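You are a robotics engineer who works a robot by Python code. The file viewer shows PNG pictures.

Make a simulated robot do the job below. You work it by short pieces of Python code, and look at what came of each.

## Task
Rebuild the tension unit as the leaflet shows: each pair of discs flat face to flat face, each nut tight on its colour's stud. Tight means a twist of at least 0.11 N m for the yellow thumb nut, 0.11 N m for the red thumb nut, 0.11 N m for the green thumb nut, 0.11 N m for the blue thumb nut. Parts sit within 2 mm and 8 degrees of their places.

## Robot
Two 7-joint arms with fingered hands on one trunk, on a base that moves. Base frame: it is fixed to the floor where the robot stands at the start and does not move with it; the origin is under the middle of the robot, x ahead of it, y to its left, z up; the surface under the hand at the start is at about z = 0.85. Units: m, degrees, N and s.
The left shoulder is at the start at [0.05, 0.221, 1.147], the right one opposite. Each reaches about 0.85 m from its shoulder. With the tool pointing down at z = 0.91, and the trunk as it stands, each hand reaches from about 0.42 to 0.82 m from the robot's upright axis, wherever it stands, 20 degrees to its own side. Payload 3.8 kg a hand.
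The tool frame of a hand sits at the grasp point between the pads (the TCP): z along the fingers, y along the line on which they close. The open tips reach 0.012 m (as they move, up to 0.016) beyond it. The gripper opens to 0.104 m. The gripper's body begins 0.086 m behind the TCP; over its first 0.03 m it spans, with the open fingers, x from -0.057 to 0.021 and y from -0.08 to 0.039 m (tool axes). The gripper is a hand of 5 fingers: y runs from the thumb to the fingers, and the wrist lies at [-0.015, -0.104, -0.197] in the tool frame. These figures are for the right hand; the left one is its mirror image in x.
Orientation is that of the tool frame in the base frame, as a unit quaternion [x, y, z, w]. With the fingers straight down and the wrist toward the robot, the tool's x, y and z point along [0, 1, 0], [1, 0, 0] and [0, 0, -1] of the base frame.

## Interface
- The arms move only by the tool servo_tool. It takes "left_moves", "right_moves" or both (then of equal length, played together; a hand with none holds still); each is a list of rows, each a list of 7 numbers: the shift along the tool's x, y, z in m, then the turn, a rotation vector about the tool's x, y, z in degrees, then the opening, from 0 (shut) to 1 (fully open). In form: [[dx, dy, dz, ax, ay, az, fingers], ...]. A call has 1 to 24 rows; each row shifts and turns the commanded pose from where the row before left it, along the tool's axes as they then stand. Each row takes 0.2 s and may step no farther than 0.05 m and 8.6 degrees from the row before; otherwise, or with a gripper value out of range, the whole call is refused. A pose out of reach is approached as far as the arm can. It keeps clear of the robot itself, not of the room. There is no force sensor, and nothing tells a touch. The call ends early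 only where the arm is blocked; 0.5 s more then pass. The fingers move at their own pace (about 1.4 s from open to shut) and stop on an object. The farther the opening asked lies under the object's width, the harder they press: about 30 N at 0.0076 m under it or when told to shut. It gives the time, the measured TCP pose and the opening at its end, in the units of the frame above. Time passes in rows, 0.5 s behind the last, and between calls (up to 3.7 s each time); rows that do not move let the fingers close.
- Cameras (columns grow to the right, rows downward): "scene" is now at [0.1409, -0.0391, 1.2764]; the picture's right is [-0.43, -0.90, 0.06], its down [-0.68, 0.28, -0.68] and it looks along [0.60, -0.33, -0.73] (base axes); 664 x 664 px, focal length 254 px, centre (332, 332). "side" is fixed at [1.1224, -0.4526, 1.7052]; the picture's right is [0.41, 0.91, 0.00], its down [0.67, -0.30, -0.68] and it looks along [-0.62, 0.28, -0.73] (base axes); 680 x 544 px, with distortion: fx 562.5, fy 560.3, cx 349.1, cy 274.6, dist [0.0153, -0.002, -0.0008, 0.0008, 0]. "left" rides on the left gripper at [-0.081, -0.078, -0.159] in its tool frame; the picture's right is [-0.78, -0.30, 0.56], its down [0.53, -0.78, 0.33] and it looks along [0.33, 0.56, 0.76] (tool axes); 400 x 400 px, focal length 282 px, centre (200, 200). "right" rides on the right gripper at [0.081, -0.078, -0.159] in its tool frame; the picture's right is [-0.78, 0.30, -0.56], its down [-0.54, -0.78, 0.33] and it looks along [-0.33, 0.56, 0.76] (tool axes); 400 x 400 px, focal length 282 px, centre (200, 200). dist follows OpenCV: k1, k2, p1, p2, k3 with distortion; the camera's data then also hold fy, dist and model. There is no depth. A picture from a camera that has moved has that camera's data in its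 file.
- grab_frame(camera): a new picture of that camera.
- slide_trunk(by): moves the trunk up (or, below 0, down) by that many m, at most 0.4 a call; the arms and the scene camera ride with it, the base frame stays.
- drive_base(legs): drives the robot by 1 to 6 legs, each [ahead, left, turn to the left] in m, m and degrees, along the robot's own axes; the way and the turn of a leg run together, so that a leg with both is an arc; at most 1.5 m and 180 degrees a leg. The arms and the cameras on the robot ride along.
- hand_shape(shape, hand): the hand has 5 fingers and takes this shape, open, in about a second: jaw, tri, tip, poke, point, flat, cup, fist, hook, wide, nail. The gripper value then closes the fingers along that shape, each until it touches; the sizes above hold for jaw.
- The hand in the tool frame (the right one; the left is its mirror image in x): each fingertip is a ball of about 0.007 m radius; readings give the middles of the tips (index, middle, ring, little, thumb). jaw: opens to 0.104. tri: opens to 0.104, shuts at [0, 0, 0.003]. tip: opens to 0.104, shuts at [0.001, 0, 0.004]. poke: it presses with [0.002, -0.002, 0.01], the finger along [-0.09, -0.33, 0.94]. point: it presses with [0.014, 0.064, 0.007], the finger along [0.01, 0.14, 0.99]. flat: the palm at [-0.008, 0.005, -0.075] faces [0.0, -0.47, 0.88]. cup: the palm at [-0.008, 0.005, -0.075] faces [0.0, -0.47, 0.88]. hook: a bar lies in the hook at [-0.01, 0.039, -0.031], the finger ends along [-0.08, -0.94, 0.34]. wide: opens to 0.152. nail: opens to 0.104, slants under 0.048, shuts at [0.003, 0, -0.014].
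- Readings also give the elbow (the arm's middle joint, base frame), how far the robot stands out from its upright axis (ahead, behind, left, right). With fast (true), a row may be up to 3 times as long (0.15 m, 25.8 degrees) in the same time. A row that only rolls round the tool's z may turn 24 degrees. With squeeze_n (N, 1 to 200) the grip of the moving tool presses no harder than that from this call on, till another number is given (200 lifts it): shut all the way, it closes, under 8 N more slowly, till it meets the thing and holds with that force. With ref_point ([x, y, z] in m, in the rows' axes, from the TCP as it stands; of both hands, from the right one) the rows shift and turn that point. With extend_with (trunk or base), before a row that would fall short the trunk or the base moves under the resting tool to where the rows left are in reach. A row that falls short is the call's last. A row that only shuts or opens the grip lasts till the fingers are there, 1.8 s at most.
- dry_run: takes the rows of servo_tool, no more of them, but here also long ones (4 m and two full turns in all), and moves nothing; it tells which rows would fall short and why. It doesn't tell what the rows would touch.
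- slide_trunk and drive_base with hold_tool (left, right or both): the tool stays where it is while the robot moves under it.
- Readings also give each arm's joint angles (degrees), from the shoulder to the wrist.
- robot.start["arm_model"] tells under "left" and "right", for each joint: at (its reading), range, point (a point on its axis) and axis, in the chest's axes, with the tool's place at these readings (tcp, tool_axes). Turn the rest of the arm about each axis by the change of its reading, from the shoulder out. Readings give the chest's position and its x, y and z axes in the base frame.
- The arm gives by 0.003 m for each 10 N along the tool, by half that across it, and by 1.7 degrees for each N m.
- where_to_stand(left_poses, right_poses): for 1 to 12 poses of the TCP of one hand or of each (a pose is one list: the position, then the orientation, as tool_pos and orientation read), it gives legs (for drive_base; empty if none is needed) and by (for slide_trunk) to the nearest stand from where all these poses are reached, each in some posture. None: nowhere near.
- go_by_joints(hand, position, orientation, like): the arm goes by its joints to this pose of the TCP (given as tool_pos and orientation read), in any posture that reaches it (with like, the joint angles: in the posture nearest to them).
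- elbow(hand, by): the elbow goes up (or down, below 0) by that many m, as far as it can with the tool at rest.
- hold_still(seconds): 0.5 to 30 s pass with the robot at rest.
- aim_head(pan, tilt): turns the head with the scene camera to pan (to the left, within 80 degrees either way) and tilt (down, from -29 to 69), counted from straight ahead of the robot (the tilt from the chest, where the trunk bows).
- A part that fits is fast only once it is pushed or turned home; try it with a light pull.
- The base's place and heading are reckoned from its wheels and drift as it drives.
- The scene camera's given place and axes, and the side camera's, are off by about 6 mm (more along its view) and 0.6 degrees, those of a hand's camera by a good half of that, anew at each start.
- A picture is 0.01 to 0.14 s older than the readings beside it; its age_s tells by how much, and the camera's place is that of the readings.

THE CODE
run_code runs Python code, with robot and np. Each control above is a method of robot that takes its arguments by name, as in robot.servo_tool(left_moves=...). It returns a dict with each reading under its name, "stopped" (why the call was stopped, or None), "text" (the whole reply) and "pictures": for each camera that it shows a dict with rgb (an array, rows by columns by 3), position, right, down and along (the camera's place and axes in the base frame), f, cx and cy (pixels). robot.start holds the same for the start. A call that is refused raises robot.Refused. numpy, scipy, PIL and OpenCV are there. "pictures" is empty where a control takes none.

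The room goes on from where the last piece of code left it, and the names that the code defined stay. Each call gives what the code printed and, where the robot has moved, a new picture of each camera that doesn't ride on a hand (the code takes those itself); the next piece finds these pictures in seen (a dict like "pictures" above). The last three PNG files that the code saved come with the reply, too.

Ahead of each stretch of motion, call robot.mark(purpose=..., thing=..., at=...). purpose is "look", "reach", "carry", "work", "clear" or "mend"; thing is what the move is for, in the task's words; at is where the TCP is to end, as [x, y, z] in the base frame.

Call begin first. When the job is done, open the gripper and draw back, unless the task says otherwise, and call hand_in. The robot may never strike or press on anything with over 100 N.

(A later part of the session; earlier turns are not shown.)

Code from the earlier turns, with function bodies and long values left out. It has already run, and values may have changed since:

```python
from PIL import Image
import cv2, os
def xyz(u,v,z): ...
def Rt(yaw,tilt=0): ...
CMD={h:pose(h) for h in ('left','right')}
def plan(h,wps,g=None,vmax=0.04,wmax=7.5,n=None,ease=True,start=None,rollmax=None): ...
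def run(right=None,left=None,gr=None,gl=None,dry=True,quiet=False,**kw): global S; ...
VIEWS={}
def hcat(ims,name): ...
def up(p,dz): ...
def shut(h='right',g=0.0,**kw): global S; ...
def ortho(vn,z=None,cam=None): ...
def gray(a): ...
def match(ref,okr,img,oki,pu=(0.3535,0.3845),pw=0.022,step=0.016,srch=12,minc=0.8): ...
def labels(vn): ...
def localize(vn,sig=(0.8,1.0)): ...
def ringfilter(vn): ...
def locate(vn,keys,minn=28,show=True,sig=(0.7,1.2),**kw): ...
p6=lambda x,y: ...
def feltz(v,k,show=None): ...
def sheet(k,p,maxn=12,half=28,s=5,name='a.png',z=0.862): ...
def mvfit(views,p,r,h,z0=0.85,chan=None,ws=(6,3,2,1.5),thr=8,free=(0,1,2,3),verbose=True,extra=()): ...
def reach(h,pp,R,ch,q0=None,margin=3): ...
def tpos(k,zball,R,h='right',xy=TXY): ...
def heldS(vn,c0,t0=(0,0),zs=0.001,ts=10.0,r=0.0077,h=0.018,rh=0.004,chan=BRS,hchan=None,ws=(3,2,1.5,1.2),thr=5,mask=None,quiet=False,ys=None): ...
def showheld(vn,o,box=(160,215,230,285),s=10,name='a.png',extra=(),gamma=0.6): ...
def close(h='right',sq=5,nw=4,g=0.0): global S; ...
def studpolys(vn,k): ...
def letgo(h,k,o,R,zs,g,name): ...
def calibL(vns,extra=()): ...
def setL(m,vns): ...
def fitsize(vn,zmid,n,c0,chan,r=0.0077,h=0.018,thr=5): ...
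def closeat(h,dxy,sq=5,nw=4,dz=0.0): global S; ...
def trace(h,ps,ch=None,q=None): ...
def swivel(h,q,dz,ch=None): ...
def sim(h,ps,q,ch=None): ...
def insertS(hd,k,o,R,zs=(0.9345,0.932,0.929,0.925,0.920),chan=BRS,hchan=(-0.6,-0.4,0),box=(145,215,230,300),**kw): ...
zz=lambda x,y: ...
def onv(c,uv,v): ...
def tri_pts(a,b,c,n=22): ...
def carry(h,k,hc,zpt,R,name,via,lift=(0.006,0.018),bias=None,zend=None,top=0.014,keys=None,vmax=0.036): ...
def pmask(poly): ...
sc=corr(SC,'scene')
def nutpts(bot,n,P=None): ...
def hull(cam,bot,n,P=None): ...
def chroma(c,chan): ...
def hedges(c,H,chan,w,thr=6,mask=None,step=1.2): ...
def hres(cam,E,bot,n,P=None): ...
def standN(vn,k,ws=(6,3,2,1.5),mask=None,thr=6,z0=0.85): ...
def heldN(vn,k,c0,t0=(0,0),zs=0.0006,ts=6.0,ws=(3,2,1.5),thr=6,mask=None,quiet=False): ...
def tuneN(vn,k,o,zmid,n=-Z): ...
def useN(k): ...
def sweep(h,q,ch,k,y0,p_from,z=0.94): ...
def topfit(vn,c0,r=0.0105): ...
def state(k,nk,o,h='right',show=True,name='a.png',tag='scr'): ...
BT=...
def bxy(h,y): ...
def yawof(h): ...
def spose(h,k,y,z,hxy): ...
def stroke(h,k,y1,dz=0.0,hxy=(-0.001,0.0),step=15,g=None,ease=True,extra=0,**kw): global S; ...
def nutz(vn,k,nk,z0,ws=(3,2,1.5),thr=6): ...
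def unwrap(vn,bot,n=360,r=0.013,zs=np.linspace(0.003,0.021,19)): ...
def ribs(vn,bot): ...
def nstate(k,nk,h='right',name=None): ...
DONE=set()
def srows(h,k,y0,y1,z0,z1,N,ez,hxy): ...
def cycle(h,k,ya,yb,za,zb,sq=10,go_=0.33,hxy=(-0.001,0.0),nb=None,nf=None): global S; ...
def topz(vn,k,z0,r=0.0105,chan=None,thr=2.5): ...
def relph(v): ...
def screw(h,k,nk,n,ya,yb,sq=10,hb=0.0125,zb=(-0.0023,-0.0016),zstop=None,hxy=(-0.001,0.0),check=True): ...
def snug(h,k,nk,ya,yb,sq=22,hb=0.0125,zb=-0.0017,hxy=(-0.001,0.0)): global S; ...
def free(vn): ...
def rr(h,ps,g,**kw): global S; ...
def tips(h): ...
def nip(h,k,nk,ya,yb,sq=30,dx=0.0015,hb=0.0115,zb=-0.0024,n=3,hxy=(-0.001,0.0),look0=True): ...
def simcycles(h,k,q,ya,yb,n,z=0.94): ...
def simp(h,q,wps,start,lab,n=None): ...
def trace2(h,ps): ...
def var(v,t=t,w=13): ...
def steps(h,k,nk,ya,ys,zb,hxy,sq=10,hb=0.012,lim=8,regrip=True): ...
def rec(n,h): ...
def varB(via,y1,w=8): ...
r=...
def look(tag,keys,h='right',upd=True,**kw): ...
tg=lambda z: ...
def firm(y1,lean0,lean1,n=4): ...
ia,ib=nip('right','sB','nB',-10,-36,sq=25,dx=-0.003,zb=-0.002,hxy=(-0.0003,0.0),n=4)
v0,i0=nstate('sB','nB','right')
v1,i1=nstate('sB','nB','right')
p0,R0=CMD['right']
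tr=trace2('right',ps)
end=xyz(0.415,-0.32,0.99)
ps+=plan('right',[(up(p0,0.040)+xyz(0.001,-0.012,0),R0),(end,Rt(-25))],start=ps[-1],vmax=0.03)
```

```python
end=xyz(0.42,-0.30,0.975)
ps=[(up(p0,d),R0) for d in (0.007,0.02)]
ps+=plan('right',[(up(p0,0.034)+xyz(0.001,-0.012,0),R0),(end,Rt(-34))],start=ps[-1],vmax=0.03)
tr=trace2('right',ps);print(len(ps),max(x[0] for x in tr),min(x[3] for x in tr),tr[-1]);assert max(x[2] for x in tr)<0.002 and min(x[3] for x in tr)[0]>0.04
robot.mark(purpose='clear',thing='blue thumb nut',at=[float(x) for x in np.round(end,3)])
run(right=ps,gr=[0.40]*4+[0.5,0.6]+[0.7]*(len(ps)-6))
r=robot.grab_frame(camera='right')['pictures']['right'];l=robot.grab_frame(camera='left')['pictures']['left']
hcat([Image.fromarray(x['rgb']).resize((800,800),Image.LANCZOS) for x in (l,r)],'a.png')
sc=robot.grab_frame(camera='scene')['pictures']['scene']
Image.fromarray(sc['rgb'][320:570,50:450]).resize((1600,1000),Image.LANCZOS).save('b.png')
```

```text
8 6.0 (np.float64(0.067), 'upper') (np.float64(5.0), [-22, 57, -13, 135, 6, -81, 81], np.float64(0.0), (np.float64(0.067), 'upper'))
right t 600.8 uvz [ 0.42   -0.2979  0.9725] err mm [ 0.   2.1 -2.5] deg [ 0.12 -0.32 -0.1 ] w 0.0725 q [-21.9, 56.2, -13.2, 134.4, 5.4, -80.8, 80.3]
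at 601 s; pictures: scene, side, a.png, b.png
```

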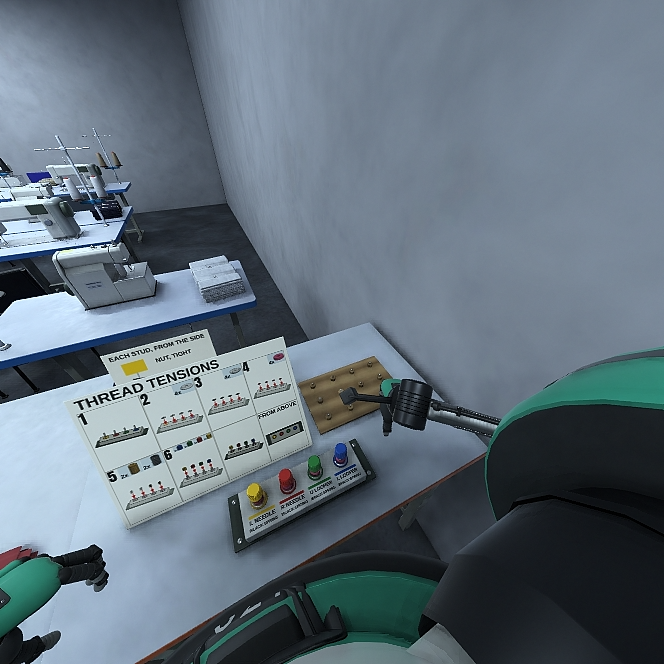

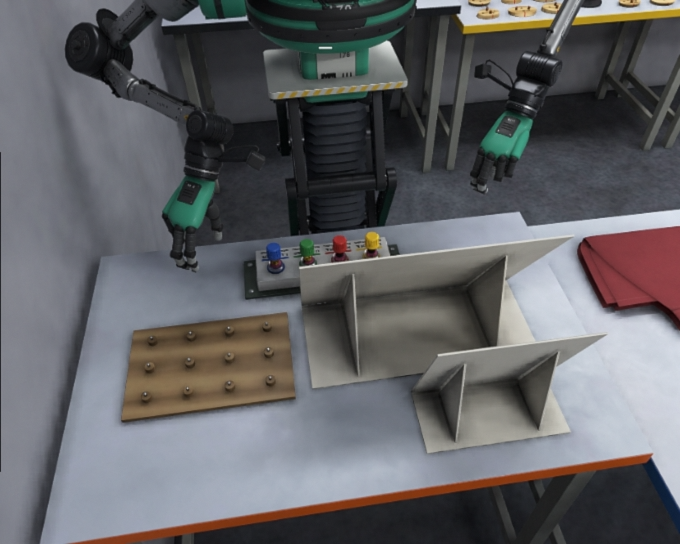

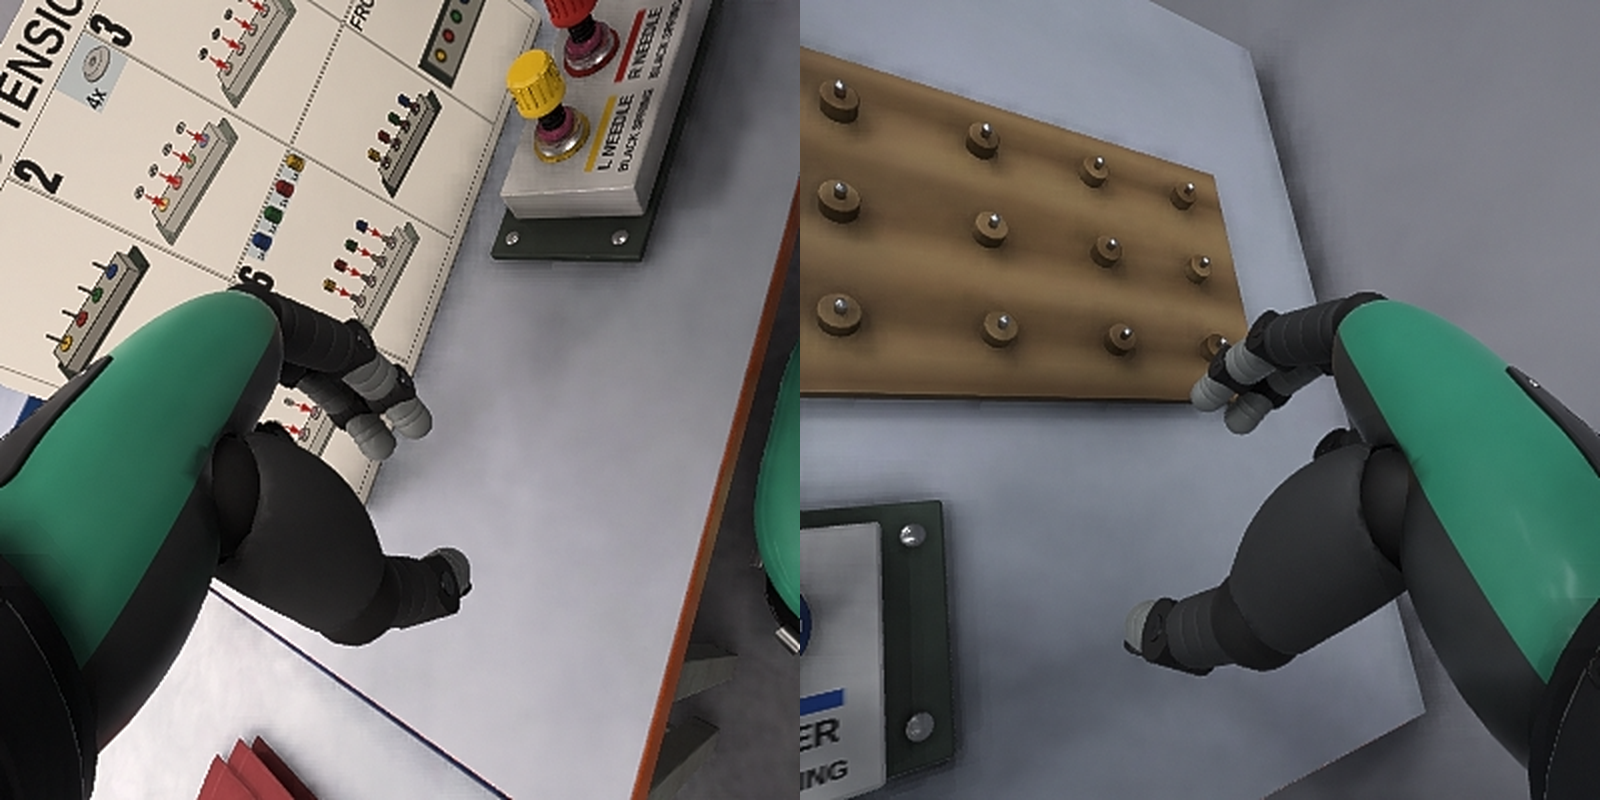

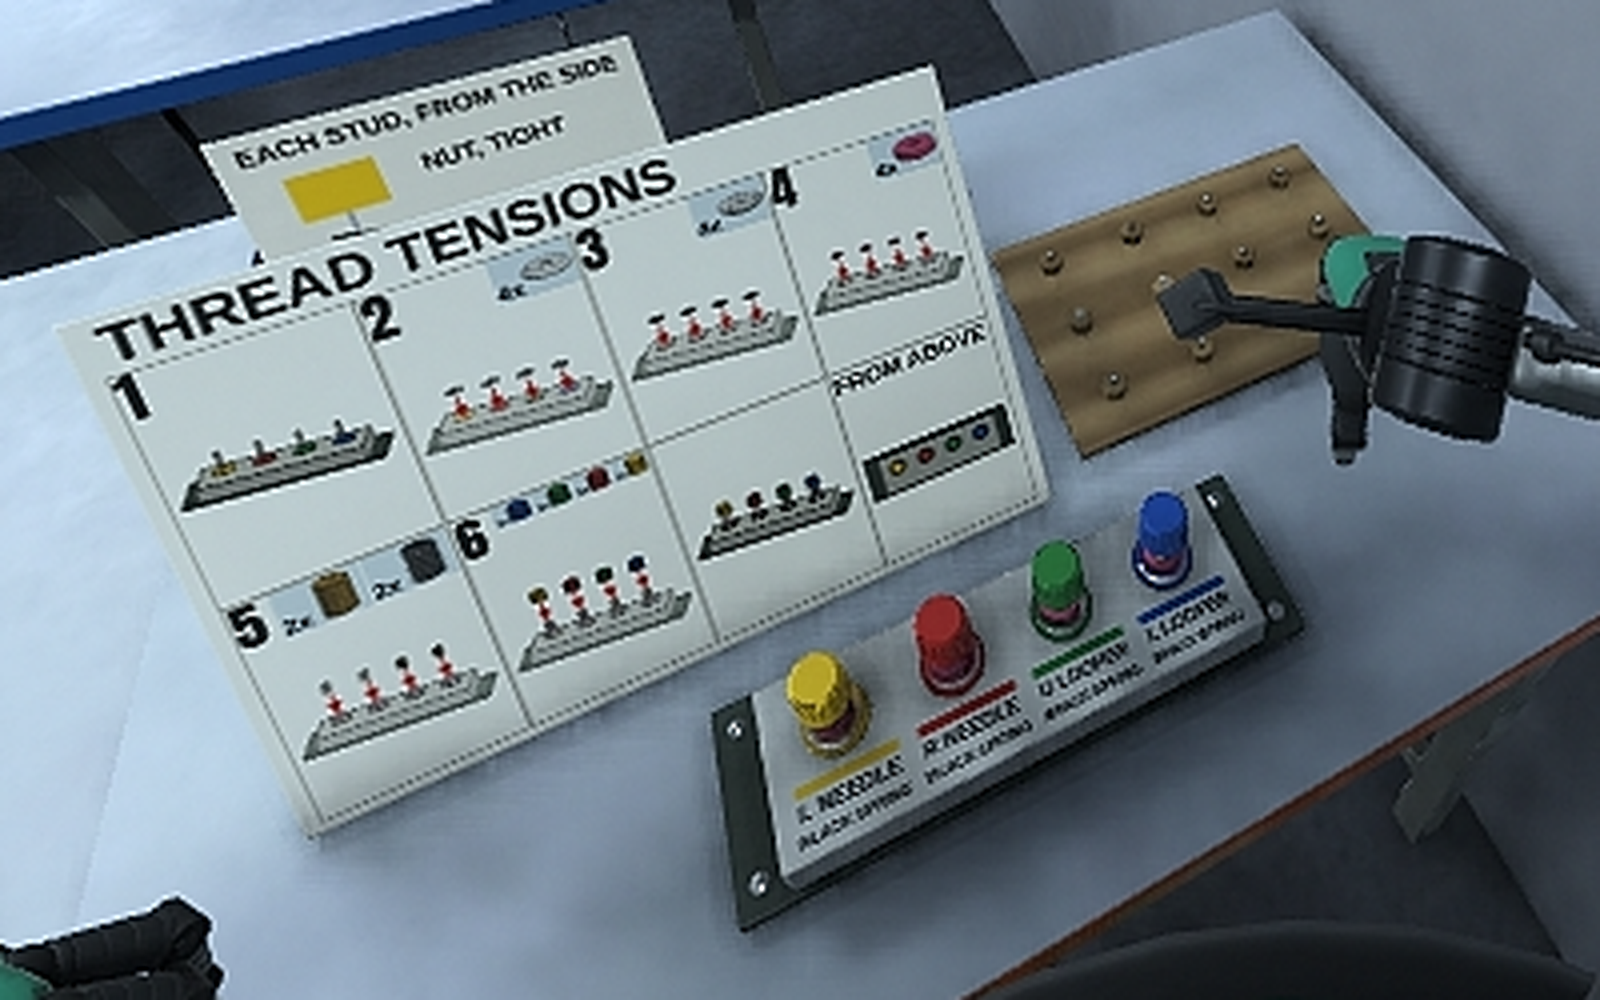

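```python
A=VIEWS['side']['c']['rgb'];B=robot.grab_frame(camera='side')['pictures']['side']['rgb']
for nm,(y0,y1,x0,x1) in dict(card1=(275,390,300,420),card2=(335,455,410,610),board=(310,425,115,300),cloth=(230,330,575,680)).items():
    print(nm,np.round(cv2.phaseCorrelate(gray(A[y0:y1,x0:x1].astype(np.float32)),gray(B[y0:y1,x0:x1].astype(np.float32)))[0],2))
for n,ks in (('r218_scrsB',('sG','sR')),('r217_scrsB',('sG','sR','sY')),('r187_scrsG',('sR','sY'))):
    for kk in ks:
        try:
            nk='n'+kk[1];useN('nR');b,sd=nutz(n,kk,nk,0.9234);print(n,kk,b[2].round(4),round(sd,1),np.round(ribs(n,b),1))
        except Exception as e: print(n,kk,'not in view',e)
hcat([Image.fromarray(x[180:480,80:680]).resize((900,450),Image.LANCZOS) for x in (A,B)],'a.png')
```

```text
card1 [-0.04  0.03]
card2 [-0.02  0.03]
board [-0.31  0.52]
cloth [-0.13 -0.08]
r218_scrsB sG 0.9236 -0.0 [10.5  3.4]
r218_scrsB sR 0.9235 -0.1 [20.5  3.5]
r217_scrsB sG 0.9235 -0.0 [10.   2.7]
r217_scrsB sR 0.9236 -0.1 [19.   2.6]
r217_scrsB sY 0.9238 0.3 [5.2 4.3]
r187_scrsG sR 0.9236 -0.0 [20.9  3.1]
r187_scrsG sY 0.9234 0.3 [6.7 4.1]
at 601 s; pictures: a.png
```

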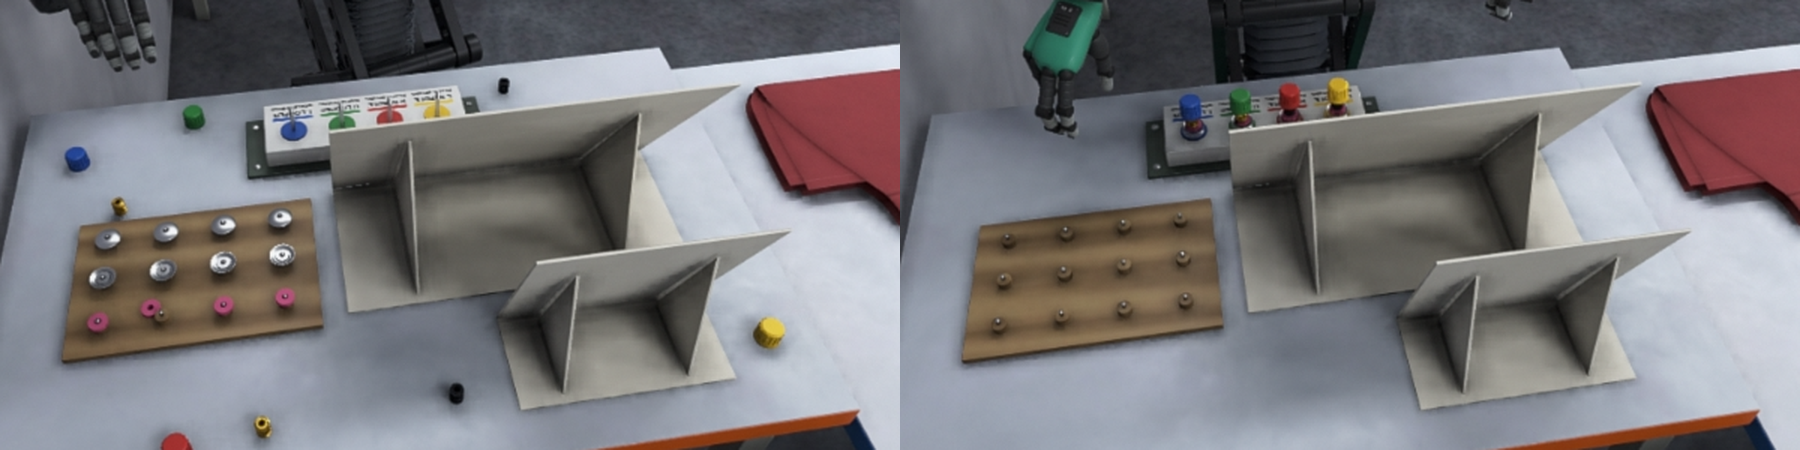

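Request:
hand_in()

```text
Handed in.
```

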